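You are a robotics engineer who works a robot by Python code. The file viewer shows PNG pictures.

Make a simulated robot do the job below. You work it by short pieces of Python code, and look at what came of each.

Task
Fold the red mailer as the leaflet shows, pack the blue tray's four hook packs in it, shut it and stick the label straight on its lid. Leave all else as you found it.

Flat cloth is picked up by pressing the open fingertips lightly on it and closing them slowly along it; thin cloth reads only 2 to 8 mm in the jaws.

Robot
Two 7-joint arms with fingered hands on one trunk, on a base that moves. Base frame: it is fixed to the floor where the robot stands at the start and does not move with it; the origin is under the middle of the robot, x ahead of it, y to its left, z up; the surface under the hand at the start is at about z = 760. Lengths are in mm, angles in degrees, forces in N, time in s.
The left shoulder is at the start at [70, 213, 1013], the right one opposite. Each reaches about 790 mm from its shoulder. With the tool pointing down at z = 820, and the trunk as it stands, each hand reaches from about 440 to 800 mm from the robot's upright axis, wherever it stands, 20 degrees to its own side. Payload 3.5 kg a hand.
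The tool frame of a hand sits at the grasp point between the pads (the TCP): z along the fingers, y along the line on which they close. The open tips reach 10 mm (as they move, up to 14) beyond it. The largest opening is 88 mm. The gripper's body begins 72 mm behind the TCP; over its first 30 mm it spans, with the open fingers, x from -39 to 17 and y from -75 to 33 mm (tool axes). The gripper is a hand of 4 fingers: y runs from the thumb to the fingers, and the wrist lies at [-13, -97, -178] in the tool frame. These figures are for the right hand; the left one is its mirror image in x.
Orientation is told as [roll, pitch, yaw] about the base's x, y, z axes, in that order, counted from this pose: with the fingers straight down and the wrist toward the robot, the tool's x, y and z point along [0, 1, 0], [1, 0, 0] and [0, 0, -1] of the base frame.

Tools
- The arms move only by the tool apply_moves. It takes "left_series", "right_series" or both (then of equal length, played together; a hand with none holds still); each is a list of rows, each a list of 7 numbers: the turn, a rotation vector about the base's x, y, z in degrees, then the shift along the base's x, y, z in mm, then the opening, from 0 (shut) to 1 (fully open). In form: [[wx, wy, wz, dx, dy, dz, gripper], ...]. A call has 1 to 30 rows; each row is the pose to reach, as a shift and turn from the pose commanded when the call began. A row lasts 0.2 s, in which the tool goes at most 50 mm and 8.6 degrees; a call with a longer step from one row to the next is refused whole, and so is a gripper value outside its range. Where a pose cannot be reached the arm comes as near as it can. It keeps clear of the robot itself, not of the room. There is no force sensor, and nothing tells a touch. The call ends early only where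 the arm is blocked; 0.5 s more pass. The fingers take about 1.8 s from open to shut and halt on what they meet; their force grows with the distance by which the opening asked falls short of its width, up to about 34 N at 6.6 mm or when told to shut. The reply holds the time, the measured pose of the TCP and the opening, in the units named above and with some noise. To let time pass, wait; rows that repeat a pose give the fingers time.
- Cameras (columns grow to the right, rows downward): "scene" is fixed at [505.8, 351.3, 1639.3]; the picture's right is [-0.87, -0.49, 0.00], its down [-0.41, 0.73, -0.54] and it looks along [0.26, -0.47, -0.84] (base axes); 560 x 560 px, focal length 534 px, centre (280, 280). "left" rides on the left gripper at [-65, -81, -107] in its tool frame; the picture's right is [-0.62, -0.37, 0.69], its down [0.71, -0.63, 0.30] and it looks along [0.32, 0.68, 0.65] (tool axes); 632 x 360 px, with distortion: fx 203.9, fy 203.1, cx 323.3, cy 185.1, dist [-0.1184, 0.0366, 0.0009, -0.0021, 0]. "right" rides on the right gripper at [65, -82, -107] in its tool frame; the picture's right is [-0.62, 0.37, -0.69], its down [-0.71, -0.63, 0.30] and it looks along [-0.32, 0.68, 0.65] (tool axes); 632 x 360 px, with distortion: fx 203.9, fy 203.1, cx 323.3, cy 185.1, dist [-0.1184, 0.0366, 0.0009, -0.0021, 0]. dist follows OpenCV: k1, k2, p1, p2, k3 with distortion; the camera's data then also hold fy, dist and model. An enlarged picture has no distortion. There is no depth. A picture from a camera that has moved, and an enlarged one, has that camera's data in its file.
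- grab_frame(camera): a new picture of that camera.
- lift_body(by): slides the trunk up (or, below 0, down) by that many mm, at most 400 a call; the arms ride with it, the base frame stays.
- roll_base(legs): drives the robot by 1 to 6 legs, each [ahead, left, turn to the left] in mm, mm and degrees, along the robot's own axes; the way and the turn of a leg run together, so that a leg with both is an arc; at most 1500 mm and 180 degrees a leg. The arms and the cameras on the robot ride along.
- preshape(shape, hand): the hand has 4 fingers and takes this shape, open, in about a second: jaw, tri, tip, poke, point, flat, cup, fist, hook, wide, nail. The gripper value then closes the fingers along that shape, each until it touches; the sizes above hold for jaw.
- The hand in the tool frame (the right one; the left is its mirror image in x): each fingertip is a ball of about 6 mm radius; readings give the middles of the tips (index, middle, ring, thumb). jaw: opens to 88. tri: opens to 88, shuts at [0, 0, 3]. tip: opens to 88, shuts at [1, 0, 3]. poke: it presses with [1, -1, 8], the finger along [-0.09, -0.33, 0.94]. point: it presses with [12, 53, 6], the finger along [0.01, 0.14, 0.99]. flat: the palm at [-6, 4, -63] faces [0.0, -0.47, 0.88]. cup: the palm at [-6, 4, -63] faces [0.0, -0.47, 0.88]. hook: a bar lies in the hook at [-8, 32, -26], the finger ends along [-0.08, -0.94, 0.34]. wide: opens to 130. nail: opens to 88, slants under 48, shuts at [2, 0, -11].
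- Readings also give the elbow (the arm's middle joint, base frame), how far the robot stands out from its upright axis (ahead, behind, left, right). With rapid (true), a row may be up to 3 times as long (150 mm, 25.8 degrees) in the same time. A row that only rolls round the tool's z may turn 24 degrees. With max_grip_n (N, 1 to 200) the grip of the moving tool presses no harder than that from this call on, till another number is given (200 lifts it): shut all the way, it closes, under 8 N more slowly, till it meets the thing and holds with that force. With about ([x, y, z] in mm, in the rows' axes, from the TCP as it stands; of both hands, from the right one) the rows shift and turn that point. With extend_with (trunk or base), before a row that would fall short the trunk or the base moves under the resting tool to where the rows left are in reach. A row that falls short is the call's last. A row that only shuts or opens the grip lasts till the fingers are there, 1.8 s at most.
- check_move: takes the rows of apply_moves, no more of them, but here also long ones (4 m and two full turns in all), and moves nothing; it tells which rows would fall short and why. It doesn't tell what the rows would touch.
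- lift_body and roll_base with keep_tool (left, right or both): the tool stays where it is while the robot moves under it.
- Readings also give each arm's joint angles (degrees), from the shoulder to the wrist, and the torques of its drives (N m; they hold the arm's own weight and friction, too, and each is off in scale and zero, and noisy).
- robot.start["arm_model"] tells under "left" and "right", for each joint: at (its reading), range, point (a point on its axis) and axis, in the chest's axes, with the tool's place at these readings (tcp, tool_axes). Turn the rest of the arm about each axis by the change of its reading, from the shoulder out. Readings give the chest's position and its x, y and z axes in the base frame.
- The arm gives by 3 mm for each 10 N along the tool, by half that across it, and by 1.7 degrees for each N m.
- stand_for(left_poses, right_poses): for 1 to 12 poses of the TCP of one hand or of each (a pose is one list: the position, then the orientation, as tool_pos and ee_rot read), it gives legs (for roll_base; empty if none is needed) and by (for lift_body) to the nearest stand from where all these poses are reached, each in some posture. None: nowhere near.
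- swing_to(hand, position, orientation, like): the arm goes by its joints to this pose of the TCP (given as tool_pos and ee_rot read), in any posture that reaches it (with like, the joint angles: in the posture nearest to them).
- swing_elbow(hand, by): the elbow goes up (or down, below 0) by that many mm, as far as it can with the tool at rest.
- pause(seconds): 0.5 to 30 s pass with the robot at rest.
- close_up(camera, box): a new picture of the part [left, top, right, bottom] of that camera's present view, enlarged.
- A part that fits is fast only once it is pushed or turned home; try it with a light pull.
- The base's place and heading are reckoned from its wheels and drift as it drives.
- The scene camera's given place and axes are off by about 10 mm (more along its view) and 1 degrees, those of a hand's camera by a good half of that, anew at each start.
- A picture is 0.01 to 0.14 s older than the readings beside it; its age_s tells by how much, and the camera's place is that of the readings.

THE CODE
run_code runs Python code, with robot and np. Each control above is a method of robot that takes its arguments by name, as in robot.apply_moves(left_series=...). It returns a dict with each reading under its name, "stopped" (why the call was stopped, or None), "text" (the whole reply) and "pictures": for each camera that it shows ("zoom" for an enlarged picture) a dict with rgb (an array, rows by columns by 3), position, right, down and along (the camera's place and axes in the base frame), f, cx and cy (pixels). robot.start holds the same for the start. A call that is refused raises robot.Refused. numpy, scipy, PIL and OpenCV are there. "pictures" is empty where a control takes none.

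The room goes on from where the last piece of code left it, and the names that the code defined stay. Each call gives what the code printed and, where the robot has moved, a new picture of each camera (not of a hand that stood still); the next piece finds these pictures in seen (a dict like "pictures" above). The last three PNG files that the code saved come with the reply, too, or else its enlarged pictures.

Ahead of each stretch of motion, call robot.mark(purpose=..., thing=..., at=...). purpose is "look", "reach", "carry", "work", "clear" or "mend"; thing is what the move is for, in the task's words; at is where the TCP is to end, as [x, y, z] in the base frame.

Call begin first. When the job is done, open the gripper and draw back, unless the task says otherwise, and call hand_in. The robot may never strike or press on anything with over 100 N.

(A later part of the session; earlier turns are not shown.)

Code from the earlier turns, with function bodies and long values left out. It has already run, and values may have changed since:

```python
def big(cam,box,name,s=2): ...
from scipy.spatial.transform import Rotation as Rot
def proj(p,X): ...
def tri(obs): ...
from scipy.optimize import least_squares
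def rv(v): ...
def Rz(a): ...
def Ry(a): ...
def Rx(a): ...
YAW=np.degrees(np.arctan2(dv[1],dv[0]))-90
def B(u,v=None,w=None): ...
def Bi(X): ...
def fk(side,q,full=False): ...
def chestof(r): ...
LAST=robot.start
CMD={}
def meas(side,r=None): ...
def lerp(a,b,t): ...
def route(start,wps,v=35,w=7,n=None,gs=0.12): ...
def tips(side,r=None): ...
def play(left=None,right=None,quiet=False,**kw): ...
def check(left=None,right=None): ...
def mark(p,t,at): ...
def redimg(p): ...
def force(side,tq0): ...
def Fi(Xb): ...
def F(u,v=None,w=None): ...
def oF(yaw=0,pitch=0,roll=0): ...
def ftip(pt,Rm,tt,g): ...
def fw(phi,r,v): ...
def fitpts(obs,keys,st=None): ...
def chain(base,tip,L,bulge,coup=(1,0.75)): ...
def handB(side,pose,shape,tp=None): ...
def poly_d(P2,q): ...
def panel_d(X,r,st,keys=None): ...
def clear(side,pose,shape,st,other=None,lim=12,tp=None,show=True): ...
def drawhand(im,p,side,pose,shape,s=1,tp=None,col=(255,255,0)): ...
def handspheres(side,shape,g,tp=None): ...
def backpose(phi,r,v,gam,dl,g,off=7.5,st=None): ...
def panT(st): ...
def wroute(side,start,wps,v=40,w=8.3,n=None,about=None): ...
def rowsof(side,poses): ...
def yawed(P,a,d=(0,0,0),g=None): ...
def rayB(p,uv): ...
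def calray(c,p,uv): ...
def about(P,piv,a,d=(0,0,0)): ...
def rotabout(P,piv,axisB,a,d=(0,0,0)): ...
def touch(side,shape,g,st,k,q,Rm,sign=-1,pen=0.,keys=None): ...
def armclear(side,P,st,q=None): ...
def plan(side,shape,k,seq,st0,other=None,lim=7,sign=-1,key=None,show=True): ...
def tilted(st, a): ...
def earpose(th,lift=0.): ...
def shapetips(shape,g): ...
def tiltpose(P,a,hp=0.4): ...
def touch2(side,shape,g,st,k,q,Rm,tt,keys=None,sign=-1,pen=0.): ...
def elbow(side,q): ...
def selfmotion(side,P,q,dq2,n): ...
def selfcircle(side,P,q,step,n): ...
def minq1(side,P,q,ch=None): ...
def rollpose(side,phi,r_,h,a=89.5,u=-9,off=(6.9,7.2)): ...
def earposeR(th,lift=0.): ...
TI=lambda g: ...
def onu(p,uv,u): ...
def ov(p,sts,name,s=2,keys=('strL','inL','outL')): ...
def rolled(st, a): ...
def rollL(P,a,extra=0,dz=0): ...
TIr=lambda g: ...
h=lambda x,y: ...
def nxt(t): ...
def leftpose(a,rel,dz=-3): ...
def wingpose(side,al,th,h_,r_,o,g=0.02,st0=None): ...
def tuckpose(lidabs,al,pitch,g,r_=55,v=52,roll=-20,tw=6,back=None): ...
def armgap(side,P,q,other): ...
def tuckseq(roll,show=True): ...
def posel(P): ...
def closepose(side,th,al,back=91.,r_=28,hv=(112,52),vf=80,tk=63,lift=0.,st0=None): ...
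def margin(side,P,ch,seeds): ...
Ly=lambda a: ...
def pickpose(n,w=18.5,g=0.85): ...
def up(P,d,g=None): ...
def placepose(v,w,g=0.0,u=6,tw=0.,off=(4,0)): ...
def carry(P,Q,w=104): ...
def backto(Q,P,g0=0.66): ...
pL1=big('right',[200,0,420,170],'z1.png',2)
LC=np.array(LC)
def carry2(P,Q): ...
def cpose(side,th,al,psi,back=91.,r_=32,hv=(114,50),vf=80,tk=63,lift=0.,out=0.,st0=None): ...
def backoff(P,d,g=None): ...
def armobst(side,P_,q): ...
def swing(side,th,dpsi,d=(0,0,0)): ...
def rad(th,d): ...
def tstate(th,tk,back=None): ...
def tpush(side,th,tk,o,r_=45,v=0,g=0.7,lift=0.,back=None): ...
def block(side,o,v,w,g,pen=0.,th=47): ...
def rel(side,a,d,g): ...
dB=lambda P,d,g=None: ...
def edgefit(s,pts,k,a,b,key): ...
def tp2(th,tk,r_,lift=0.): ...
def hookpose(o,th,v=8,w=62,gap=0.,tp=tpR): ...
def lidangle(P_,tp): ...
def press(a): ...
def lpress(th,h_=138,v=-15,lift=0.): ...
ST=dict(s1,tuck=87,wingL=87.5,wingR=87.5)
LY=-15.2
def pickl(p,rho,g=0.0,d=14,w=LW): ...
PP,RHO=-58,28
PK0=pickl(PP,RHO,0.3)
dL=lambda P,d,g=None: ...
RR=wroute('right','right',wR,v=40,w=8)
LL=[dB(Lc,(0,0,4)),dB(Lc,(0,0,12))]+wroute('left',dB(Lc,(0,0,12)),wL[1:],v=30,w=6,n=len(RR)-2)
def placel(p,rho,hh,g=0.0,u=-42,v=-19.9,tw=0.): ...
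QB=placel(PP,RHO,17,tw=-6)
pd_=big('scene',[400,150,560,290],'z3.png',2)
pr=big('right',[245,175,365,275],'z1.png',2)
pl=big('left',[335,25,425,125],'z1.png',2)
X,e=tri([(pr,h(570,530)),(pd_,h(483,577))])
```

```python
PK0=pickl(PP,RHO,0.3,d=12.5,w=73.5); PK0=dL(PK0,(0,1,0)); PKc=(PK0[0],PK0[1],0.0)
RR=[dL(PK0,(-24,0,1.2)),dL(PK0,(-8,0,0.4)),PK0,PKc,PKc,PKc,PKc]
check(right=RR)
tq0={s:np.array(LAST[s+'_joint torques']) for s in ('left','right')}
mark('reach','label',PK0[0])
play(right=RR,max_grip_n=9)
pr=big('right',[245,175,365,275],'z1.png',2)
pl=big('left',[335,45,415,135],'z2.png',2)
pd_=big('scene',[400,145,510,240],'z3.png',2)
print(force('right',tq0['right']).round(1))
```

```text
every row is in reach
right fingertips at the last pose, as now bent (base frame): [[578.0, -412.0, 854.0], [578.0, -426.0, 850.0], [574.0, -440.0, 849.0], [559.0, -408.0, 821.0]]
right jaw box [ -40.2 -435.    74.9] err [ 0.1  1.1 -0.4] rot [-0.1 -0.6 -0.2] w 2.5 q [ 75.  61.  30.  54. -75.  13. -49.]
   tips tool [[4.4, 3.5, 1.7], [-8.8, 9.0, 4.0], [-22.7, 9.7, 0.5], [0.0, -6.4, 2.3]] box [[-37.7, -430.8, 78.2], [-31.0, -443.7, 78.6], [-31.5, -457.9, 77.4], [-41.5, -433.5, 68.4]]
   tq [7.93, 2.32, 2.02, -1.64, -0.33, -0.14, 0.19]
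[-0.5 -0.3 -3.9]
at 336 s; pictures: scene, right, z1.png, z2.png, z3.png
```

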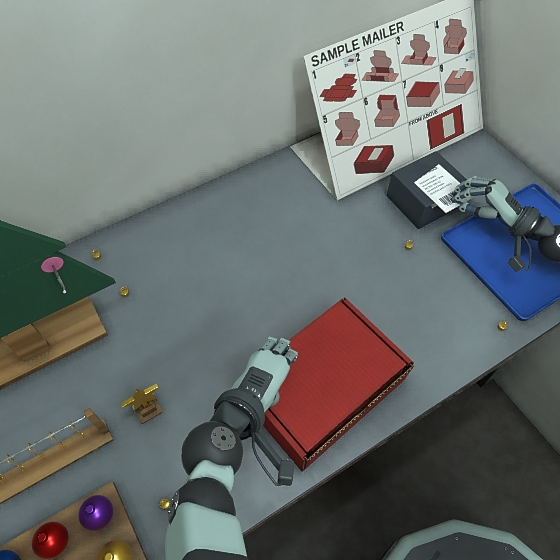

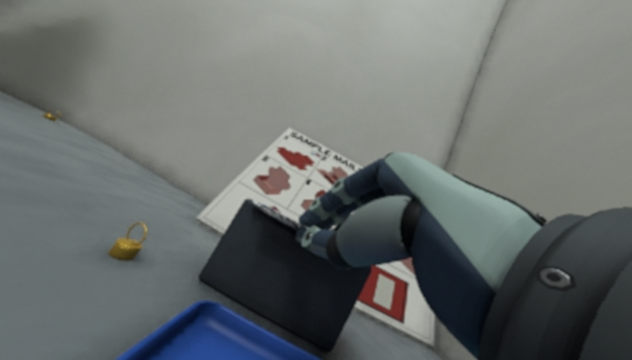

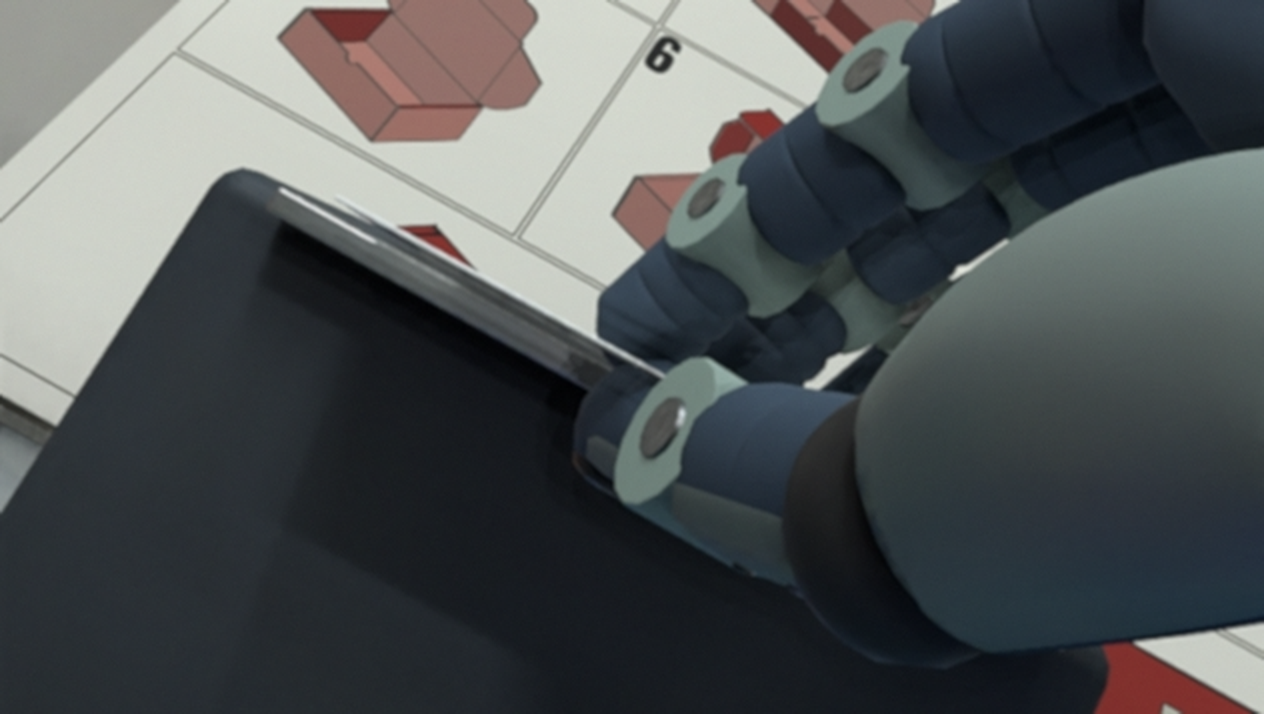

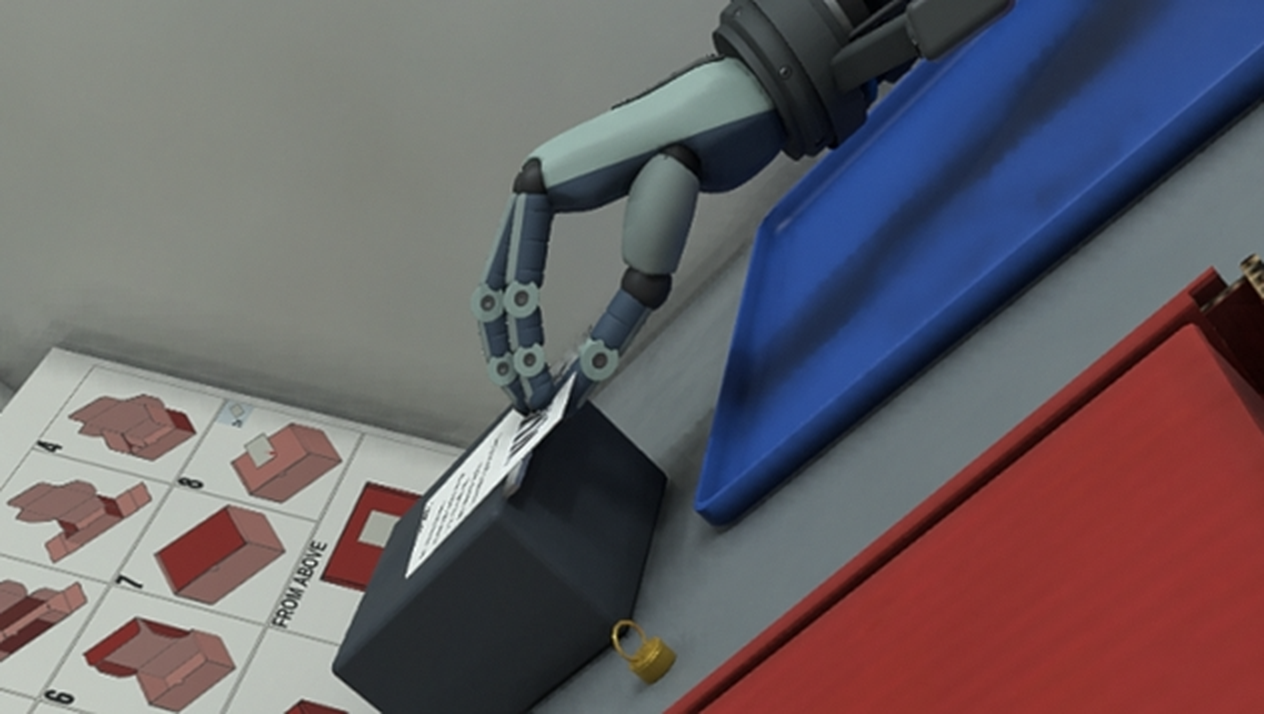

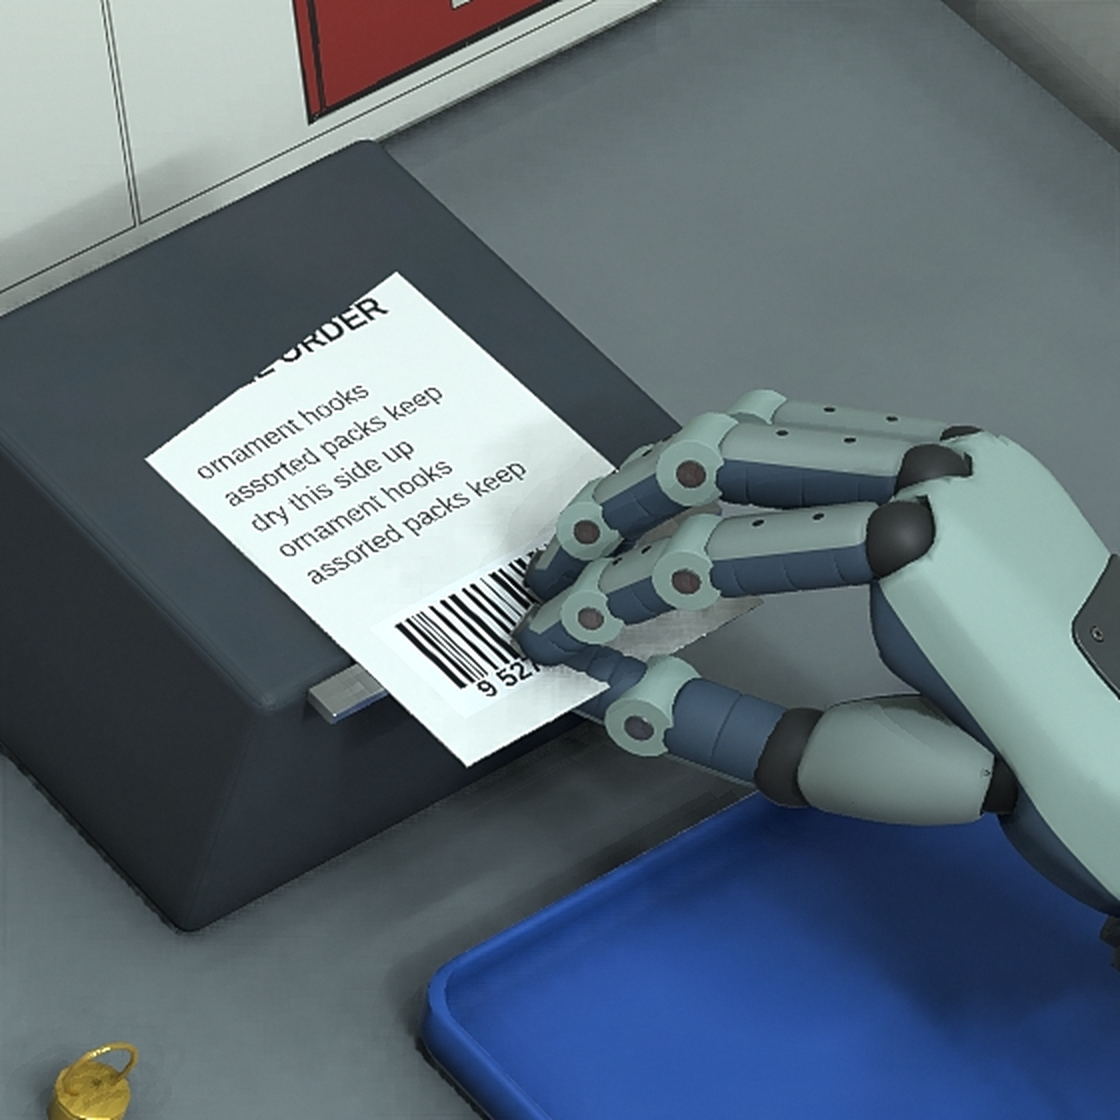

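```python
RR=[dL(PKc,(0,0,6)),dL(PKc,(0,0,18)),dL(PKc,(-2,0,36)),dL(PKc,(-8,4,58)),dL(PKc,(-18,14,82))]
check(right=RR)
mark('carry','label',QB[0])
play(right=RR)
pr=big('right',[200,130,420,320],'z1.png',2)
pl=big('left',[300,10,440,140],'z2.png',2)
pd_=big('scene',[390,120,540,250],'z3.png',2)
```

```text
every row is in reach
right fingertips at the last pose, as now bent (base frame): [[560.0, -388.0, 923.0], [564.0, -403.0, 923.0], [560.0, -417.0, 923.0], [556.0, -391.0, 914.0]]
right jaw box [ -53.3 -417.4  155.7] err [ 0.7  0.4 -1.6] rot [ 0.1  0.1 -0.1] w 1.5 q [112.  78.  19.  85. -57.   2. -67.]
   tips tool [[4.5, 3.6, 2.1], [-9.1, 4.0, 1.9], [-23.9, 9.1, -1.3], [0.8, -3.5, 2.0]] box [[-50.4, -413.1, 158.9], [-48.3, -426.2, 156.0], [-46.2, -441.9, 158.1], [-53.6, -415.7, 152.0]]
   tq [8.38, -5.0, 5.36, -1.12, -1.35, 0.05, 0.15]
at 337 s; pictures: scene, right, z1.png, z2.png, z3.png
```

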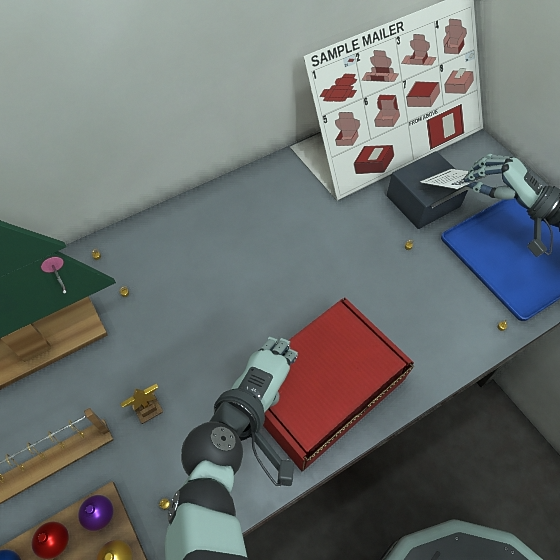

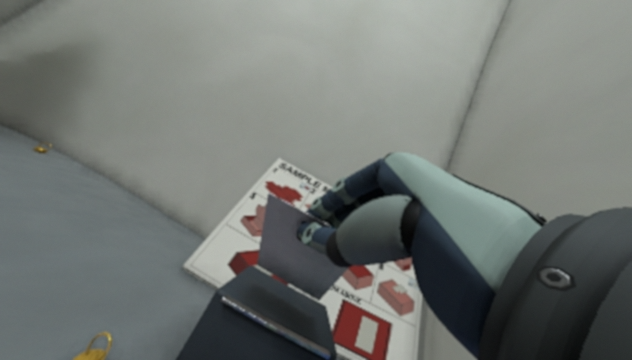

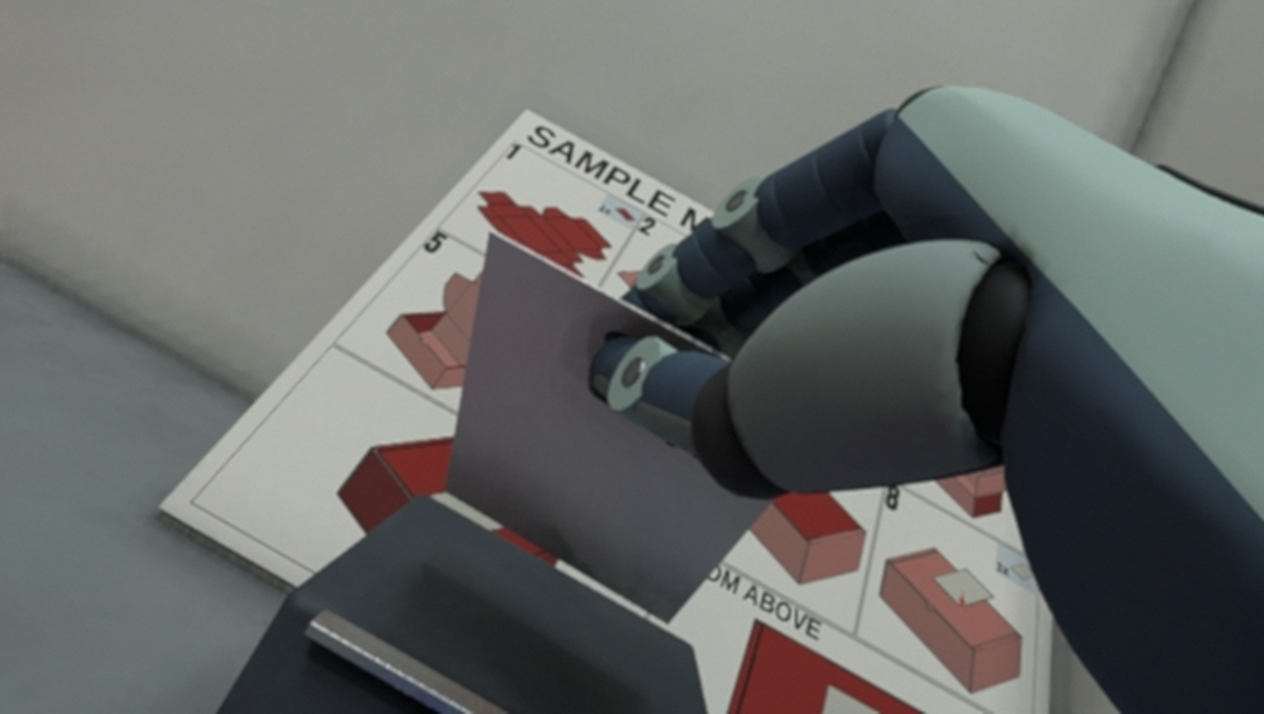

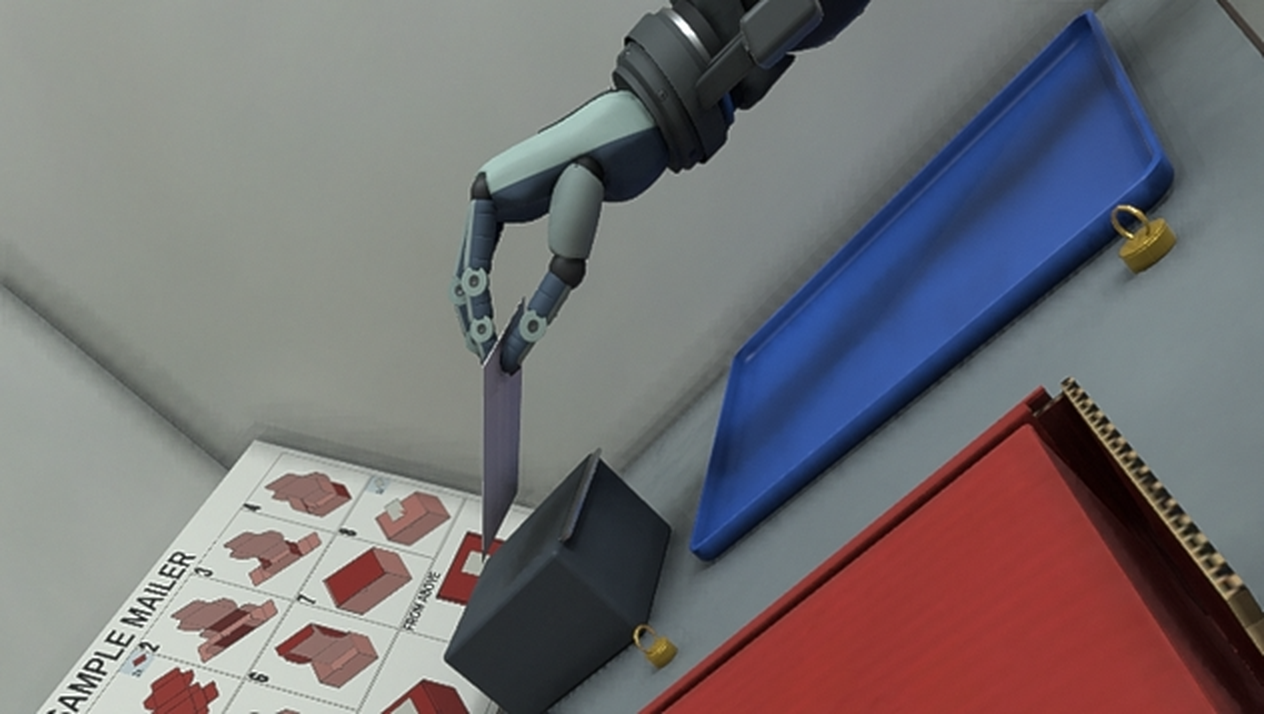

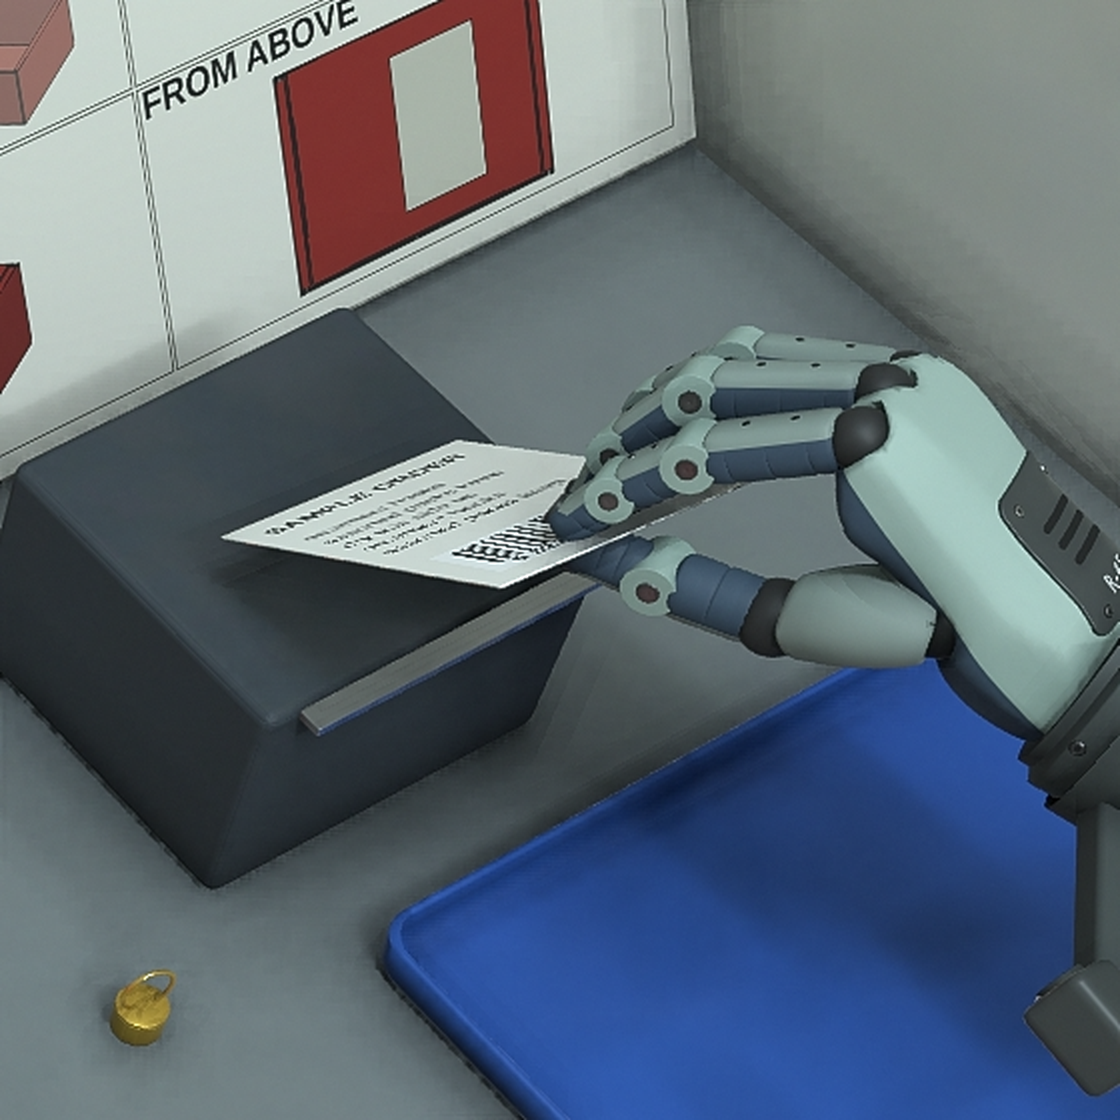

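```python
LCO={'FL':(57,38),'FR':(57,-38),'NR':(-57,-38),'NL':(-57,38)}
def labfit(obs,c0,R0_):
    def pose(x): return c0+x[:3],rv(x[3:])@R0_
    def f(x):
        c,R_=pose(x); return np.concatenate([proj(p,c+R_@np.array([*LCO[k],0.]))-np.array(uv) for p,k,uv in obs])
    s=least_squares(f,np.zeros(6)); print('res',np.round(s.fun,1)); return pose(s.x)
def labrep(c,R_):
    Rf=Rz(-YAW-ST['dyaw'])@R_; print('centre F',Fi(Bi(c)).round(1),'yaw,pitch,roll',Rot.from_matrix(Rf).as_euler('ZYX',degrees=True).round(1),{k:Fi(Bi(c+R_@np.array([*v,0.]))).round(1).tolist() for k,v in LCO.items()})
obs=[(pr,'NL',h(490,233)),(pr,'FL',h(446,491)),(pr,'FR',h(667,622)),(pd_,'FL',h(220,537)),(pd_,'FR',h(458,440)),(pd_,'NL',h(503,588)),(pl,'NL',h(484,365)),(pl,'FL',h(484,562)),(pl,'NR',h(523,299))]
c,RL=labfit(obs,B(-15,-428,125),Rz(YAW+LY)@Ry(40)); labrep(c,RL)
p_,R_=meas('right'); cH=R_.T@(c-p_); RH=R_.T@RL; print(cH.round(1),RH.round(2)); print('tips in label frame',((tips('right')-c)@RL).round(1))
print(Rot.from_matrix(Rz(-YAW-LY)@RL).as_euler('ZYX',degrees=True).round(1))
```

```text
res [-1.9  1.5 -2.7  0.3 -2.1  1.4  1.6 -1.3  0.9 -1.7  1.3 -1.  -2.2  0.1 -3.2  0.3 -1.1 -1.9]
centre F [ 118.4 -432.9  128. ] yaw,pitch,roll [-13.4  37.8  -0.3] {'FL': [170.9, -406.4, 92.9], 'FR': [153.5, -480.3, 93.1], 'NR': [65.9, -459.4, 163.1], 'NL': [83.4, -385.4, 162.8]}
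[-24.   -4.4  38.5] [[-0.53  0.85 -0.09]
 [-0.1   0.04  0.99]
 [ 0.84  0.53  0.07]]
tips in label frame [[-46.6   5.1   3.1]
 [-39.6  -6.5   4.7]
 [-35.1 -20.5  10.8]
 [-44.    1.6  -3.7]]
[-4.9 37.8 -0.3]
at 337 s; pictures: none, as the robot has not moved
```

```python
tpS=np.array(LAST['right_fingertips'])
def handfor(beta,gap=0.,uf=57.,v=-19.9,yaw=0.,g=0.0,roll=0.):
    RLd=Rz(YAW+ST['dyaw']+yaw)@Ry(beta)@Rx(roll); c=F(uf,v,80.6+gap)-RLd@np.array([57,0,0.])
    Rm=RLd@RH.T; return (c-Rm@cH,Rm,g)
ch=chestof(LAST); q=np.array([30,42,98,125,-61,24,-144.])
for beta in (38,30,24,20,18,16,14):
    P_=handfor(beta); m,q=margin('right',P_,ch,[q,np.array([15,40,110,110,-60,0,-150.])]); pts=Bi(ch[0]+fk('right',q,True)[2]@ch[1].T)
    print(beta,Fi(Bi(P_[0])).round(1),round(m),q.round(),'elbow',pts[3].round(),'wrist',pts[5].round(),end=''); clear('right',P_,'jaw',ST,tp=tpS,lim=20); clear('right',(P_[0],P_[1],0.1),'jaw',ST,lim=12)
print(LAST['stands out'])
```

```text
38 [-24.  -19.9 143.6] 18 [  44.   45.   91.  126.  -59.   30. -138.] elbow [-391. -341.  143.] wrist [-295.  -91.  142.]    right 
    right 
30 [-32.  -19.9 131.7] 22 [  34.   43.   97.  122.  -59.   16. -145.] elbow [-417. -332.  112.] wrist [-301.  -91.  106.]    right 
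    right 
24 [-36.8 -19.9 122.1] 25 [  28.   41.  100.  118.  -59.    6. -147.] elbow [-432. -324.   96.] wrist [-303.  -90.   79.]    right 
    right 
20 [-39.5 -19.9 115.5] 24 [  26.   40.  102.  115.  -59.   -0. -148.] elbow [-439. -318.   88.] wrist [-302.  -91.   61.]    right front:tmeta 13,tprox 18,palm 20 | lid:tmeta 13,tprox 14 | tuck:tmeta 13,tprox 15
    right front:tmeta 9 | lid:tprox 8,tmeta 9 | tuck:tmeta 9,tprox 10
18 [-40.6 -19.9 112.1] 24 [  25.   39.  102.  113.  -59.   -4. -148.] elbow [-442. -315.   84.] wrist [-301.  -91.   52.]    right front:tmeta 8,tprox 14,palm 17 | lid:tmeta 8,tprox 10,tip3 17 | tuck:tmeta 8,tprox 11
    right front:tmeta 4,tprox 9 | lid:tprox 4,tmeta 5,tip3 10 | tuck:tmeta 5,tprox 6
16 [-41.7 -19.9 108.7] 24 [  24.   38.  103.  111.  -59.   -7. -148.] elbow [-445. -312.   80.] wrist [-300.  -91.   43.]    right front:tmeta 4,tprox 10,palm 16 | lid:tmeta 4,tprox 6,tip3 13 | tuck:tmeta 4,tprox 6
    right front:tmeta -0,tprox 6 | lid:tprox 0,tmeta 0,tip3 6 | tuck:tmeta 0,tprox 1
14 [-42.6 -19.9 105.2] 24 [  23.   37.  104.  109.  -59.  -10. -148.] elbow [-448. -308.   76.] wrist [-298.  -91.   34.]    right front:tmeta -1,tprox 6,palm 15 | lid:tmeta -1,tprox 1,tip3 10 | tuck:tmeta -1,tprox 2
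    right front:tmeta -5,tprox 3 | lid:tprox -4,tmeta -3,tip3 2 | tuck:tmeta -3,tprox -3
[609.0, 265.0, 409.0, 581.0]
at 337 s; pictures: none, as the robot has not moved
```

```python
HV=handfor(19,gap=14)
Rc=CMD['right']
wR=[(B(-72,-350,172),lerp(Rc,HV,0.2)[1],0.),(B(-108,-170,168),lerp(Rc,HV,0.7)[1],0.),(HV[0]+Rz(YAW)@np.array([0,-35,16.]),HV[1],0.),HV]
RR=route('right',wR,v=34,w=5)
def labpts(P_): 
    c=P_[0]+P_[1]@cH; R_=P_[1]@RH; return np.array([c+R_@np.array([*v,0.]) for v in LCO.values()])
for P_ in RR: print(Bi(P_[0]).round(),'label low',Bi(labpts(P_))[:,2].min().round(),end=''); clear('right',P_,'jaw',ST,tp=tpS,lim=25,other=(CMD['left'],'jaw'))
check(right=RR+[handfor(19),dB(handfor(19),(-40,0,14))])
```

```text
[ -62. -386.  164.] label low 104.0    right 
[ -71. -355.  171.] label low 113.0    right 
[ -77. -323.  171.] label low 116.0    right 
[ -84. -290.  171.] label low 118.0    right 
[ -90. -258.  170.] label low 120.0    right 
[ -97. -225.  169.] label low 122.0    right 
[-103. -193.  169.] label low 124.0    right 
[-110. -160.  166.] label low 124.0    right 
[-115. -128.  160.] label low 121.0    right 
[-120.  -96.  155.] label low 117.0    right 
[-125.  -63.  149.] label low 114.0    right 
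[-129.  -31.  142.] label low 108.0    right 
[-129.   -1.  128.] label low 95.0    right front:tmeta 24 | lid:tmeta 24 | tuck:tmeta 24
every row is in reach
right fingertips at the last pose, as now bent (base frame): [[540.0, 48.0, 895.0], [543.0, 35.0, 893.0], [544.0, 21.0, 898.0], [538.0, 45.0, 887.0]]
at 337 s; pictures: scene
```

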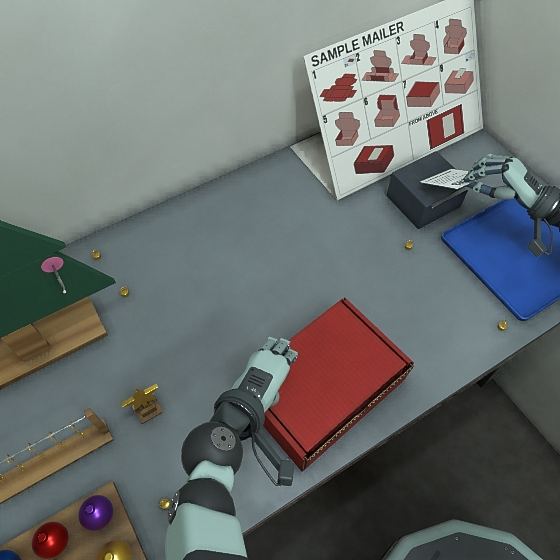

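```python
mark('carry','label',handfor(19)[0])
play(right=RR)
pr=big('right',[170,110,430,330],'z1.png',2)
pl=big('left',[300,50,540,320],'z2.png',2)
ps=big('scene',[225,280,435,490],'z3.png',2)
print(Bi(np.array(LAST['right_elbow'])))
```

```text
right jaw box [-128.2   -0.5  128.1] err [0.5 0.8 0.4] rot [ 0.4  0.1 -0. ] w 0.7 q [  43.   40.   79.  115.  -76.    5. -145.]
   tips tool [[5.0, 4.2, 2.5], [-9.1, 4.0, 1.9], [-23.9, 9.1, -1.3], [-0.2, -4.5, 0.9]] box [[-127.2, 5.1, 132.2], [-121.8, -7.8, 130.8], [-117.1, -22.5, 135.0], [-128.4, -0.3, 123.6]]
   tq [9.67, 2.03, 4.45, 4.17, -0.54, -0.4, 0.17]
[-388.62 -318.67  125.25]
at 340 s; pictures: scene, right, z1.png, z2.png, z3.png
```

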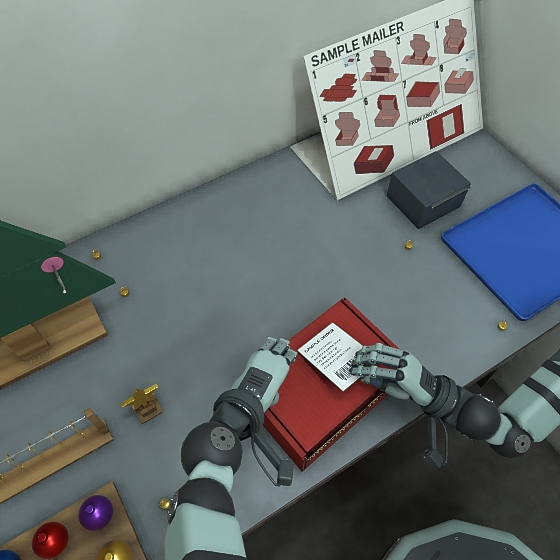

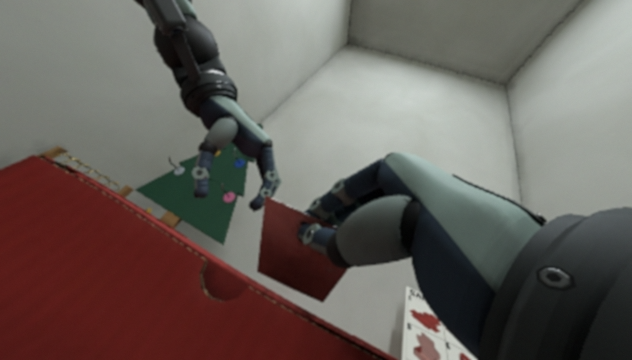

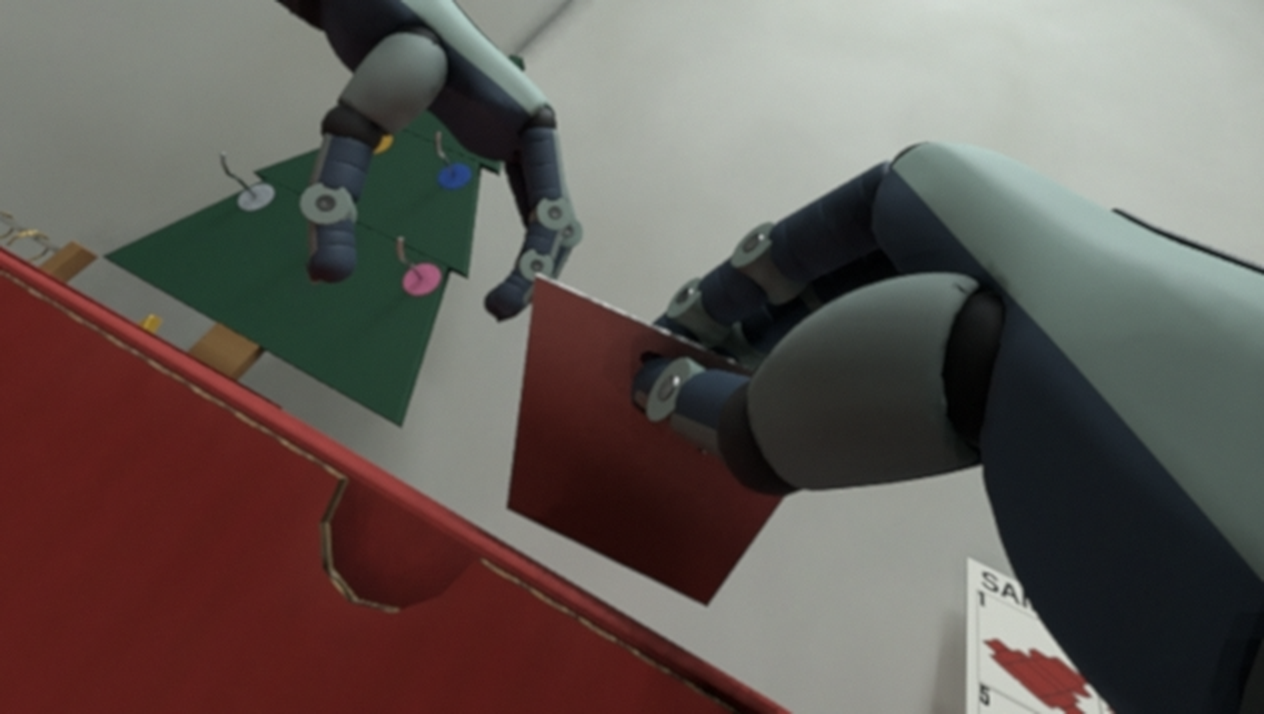

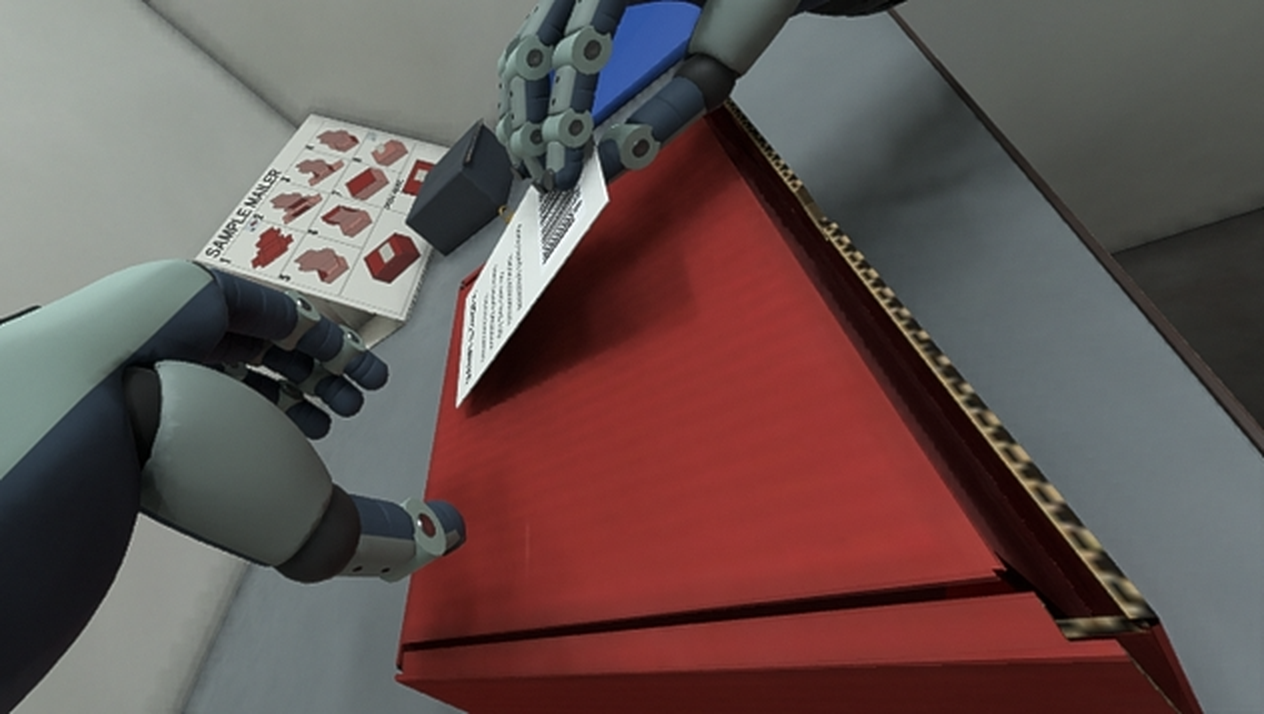

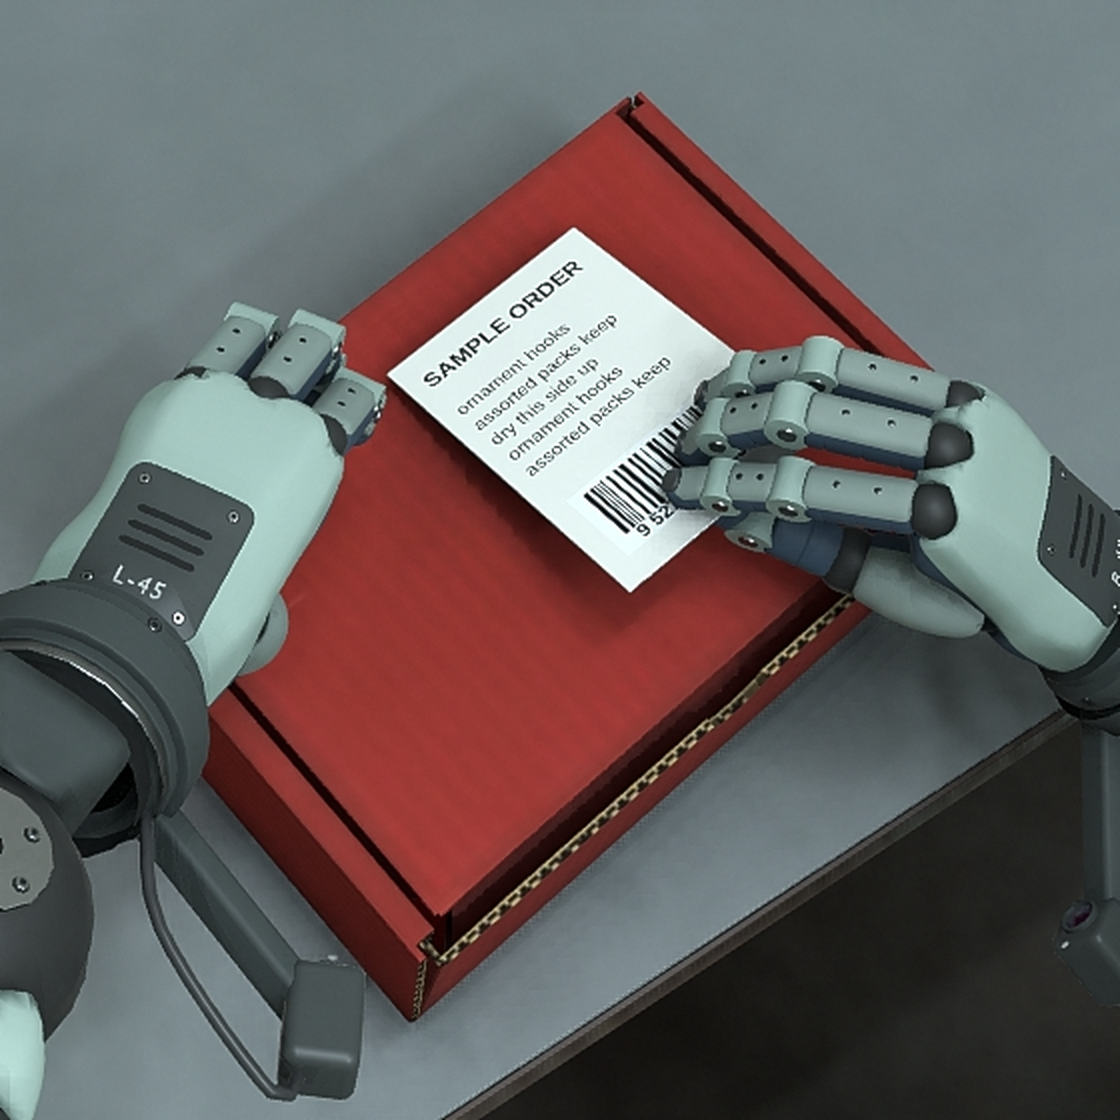

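```python
obsB=[(ps,'lid',(310.3,106.3,0),h(440,914)),(ps,'outL',(-79.7,117.5,0),h(414,1021)),(ps,'front',(-156.6,114.5,.75),h(439,961)),(ps,'outR',(79.7,-196.3,0),h(641,92)),(ps,'lid',(157,-106.3,0),h(625,113)),(ps,'outL',(-79.7,196.3,0),h(419,946)),(ps,'strL',(-76,202.7,0),h(437,928)),
(pl,'lid',(310.3,106.3,0),h(1000,569)),(pl,'outL',(79.7,196.3,0),h(395,680)),(pl,'front',(-156.6,114.5,.75),h(1148,624)),(pl,'lid',(310.3,-106.3,0),h(707,116)),(pl,'lid',(157,106.3,0),h(404,644)),(pl,'strL',(-76,202.7,0),h(1035,592)),(pr,'front',(-156.6,11,0),h(345,477)),(pr,'front',(-156.6,-11,0),h(483,562))]
sB=fitpts(obsB,['du','dv','dyaw','front','back','lid'],ST)
for p in (ps,pl): fitpts([o for o in obsB if o[0] is p],['du','dv','dyaw']+(['dw'] if p is pl else []),sB)
obs=[(pr,'NL',h(537,274)),(pr,'FL',h(507,508)),(pr,'FR',h(707,605)),(ps,'FL',h(386,374)),(ps,'FR',h(573,227)),(ps,'NL',h(630,591)),(pl,'NL',h(609,200)),(pl,'FL',h(456,407))]
P_=meas('right'); c,RL=labfit(obs,P_[0]+P_[1]@cH,P_[1]@RH); labrep(c,RL)
cH2=P_[1].T@(c-P_[0]); RH2=P_[1].T@RL; print(cH2.round(1),np.degrees(Rot.from_matrix(RH.T@RH2).as_rotvec()).round(1)); print('tips in label frame',((tips('right')-c)@RL).round(1))
```

```text
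{'du': -87.3, 'dv': 14.0, 'dyaw': -6.7, 'front': 85.6, 'back': 89.7, 'lid': 91.5} [ 0.5  6.1 -0.7  5.5  2.3  6.2 -0.   3.2 -3.8  2.9  2.3 10.  -1.3  4.8 -0.7  2.2  0.  -3.1 -3.9 -4.4 -4.6 -2.3 -1.4 -2.5 -6.  -1.5 -4.3  4.8 -4.
  4.5]
{'du': -85.6, 'dv': 11.3, 'dyaw': -7.1} [-0.2 -0.2 -1.4 -0.5  1.5 -0.2  2.1 -0.7 -1.7 -1.1  1.6  3.6 -2.  -1.6]
{'du': -87.4, 'dv': 14.4, 'dyaw': -6.6, 'dw': -1.2} [ 2.8  4.   1.5 -1.7  0.3 -2.2 -3.9 -1.3 -0.  -1.3 -2.3  0.5]
res [ 0.5  0.7 -0.6  0.4  0.7  0.6 -0.1  1.   0.3 -0.7  1.1  3.2 -2.5  0.1 -2.1  0.5]
centre F [  1.1 -21.9 113.5] yaw,pitch,roll [-2.5 20.7 -4.6] {'FL': [54.9, 13.6, 90.5], 'FR': [53.8, -62.1, 96.2], 'NR': [-52.8, -57.4, 136.5], 'NL': [-51.6, 18.4, 130.8]}
[-25.2  -5.   34.9] [-4.1  1.7 -2.4]
tips in label frame [[-44.6   6.5   3.7]
 [-37.2  -5.5   4. ]
 [-32.2 -19.7   9.2]
 [-41.9   1.6  -4.9]]
at 340 s; pictures: none, as the robot has not moved
```

```python
cH,RH=cH2,RH2; tpS=np.array(LAST['right_fingertips'])
ST=dict(ST,front=85.6,back=89.5,lid=91.0)
LD_=handfor(19,gap=1.0,yaw=-0.2)
clear('right',LD_,'jaw',ST,tp=tpS,lim=15); clear('right',(LD_[0],LD_[1],0.1),'jaw',ST,lim=15)
oP=(-65,-25,0); ttL=np.array([0,-28.6,2.3])
def pin(u,v,w,o=oP): 
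    Rm=oF(*o); return (F(u,v,w)-Rm@ttL,Rm,0.5)
# thumb centre for contact 14 mm from the far edge of a label tilted by beta
def pinat(beta,d=14,lift=0.,v=-18.5):
    b=np.radians(beta); return pin(57-d*np.cos(b)+6.5*np.sin(b),v,80.9+d*np.sin(b)+6.5*np.cos(b)+lift)
PP1=pinat(19,lift=10)
Lc=CMD['left']
LL=route('left',[(PP1[0]+Rz(YAW)@np.array([0,30,12.]),PP1[1],0.5),PP1],v=30)
RR=route('right',[up(LD_,8),up(LD_,2.5),LD_],v=5,w=2,n=len(LL))
print(len(LL),len(RR))
def labclear(side,P_,c,R_):
    X,r,N=handB(side,P_,'jaw'); q=(B(X)-c)@R_; d=np.sqrt(np.maximum(np.abs(q[:,0])-57,0)**2+np.maximum(np.abs(q[:,1])-38,0)**2+q[:,2]**2)-r; i=d.argmin(); return N[i],round(float(d[i]),1)
for i,L_ in enumerate(LL):
    R_=RR[min(i,len(RR)-1)]; print(Fi(Bi(L_[0])).round(),labclear('left',L_,R_[0]+R_[1]@cH,R_[1]@RH),end=''); clear('left',L_,'jaw',ST,lim=25,other=(R_,'jaw'))
check(left=LL,right=RR)
```

```text
right front:tmeta 7,palm 10,tprox 15 | lid:tmeta 6,tprox 9 | tuck:tmeta 6,tprox 10
    right front:tmeta 5,palm 10,tprox 12 | lid:tmeta 4,tprox 5,tip3 12 | tuck:tmeta 4,tprox 7
5 5
[ 33.  52. 133.] ('tip0', 38.3)    left 
[ 40.  28. 131.] ('tip3', 30.7)    left 
[ 48.   5. 129.] ('tip3', 12.6)    left 
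[ 54. -18. 125.] ('tip3', 12.1)    left lid:tip3 24
[ 56. -41. 116.] ('tip3', 8.2)    left lid:tip3 15
every row is in reach
left fingertips at the last pose, as now bent (base frame): [[657.0, -49.0, 889.0], [671.0, -47.0, 889.0], [685.0, -45.0, 892.0], [657.0, 3.0, 865.0]]
right fingertips at the last pose, as now bent (base frame): [[580.0, 36.0, 881.0], [583.0, 23.0, 879.0], [584.0, 8.0, 882.0], [578.0, 32.0, 873.0]]
at 340 s; pictures: scene
```

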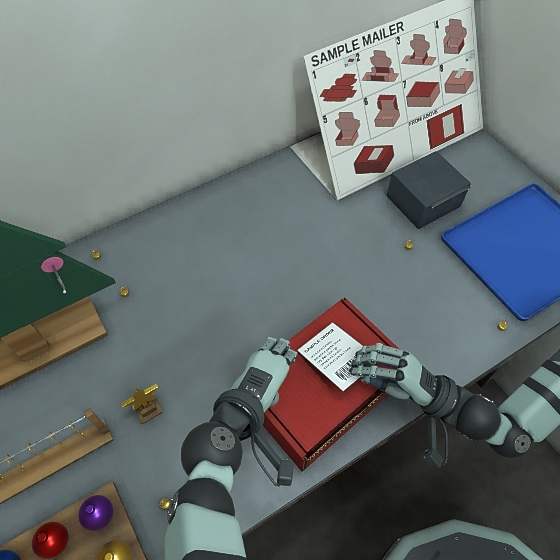

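```python
LD_=handfor(19.5,gap=1.0,yaw=-0.2)
RR=route('right',[up(LD_,7),up(LD_,2),LD_],v=6,w=2.5)
mark('carry','label',LD_[0])
play(right=RR)
pr=big('right',[170,110,430,330],'z1.png',2)
pl=big('left',[300,50,540,320],'z2.png',2)
ps=big('scene',[225,280,435,490],'z3.png',2)
```

```text
right jaw box [-127.8    0.4  116.5] err [-1.5  0.6  2. ] rot [ 0.  -0.3  0.2] w 0.5 q [  35.   38.   87.  109.  -72.   -2. -141.]
   tips tool [[5.1, 3.2, 2.1], [-9.1, 4.0, 1.9], [-23.9, 9.1, -1.3], [-0.1, -4.7, 2.2]] box [[-127.6, 5.7, 120.1], [-121.3, -7.0, 118.9], [-116.6, -21.9, 122.2], [-126.8, 1.6, 111.6]]
   tq [8.45, 1.9, 4.32, 3.91, -0.73, -0.52, 0.16]
at 342 s; pictures: scene, right, z1.png, z2.png, z3.png
```

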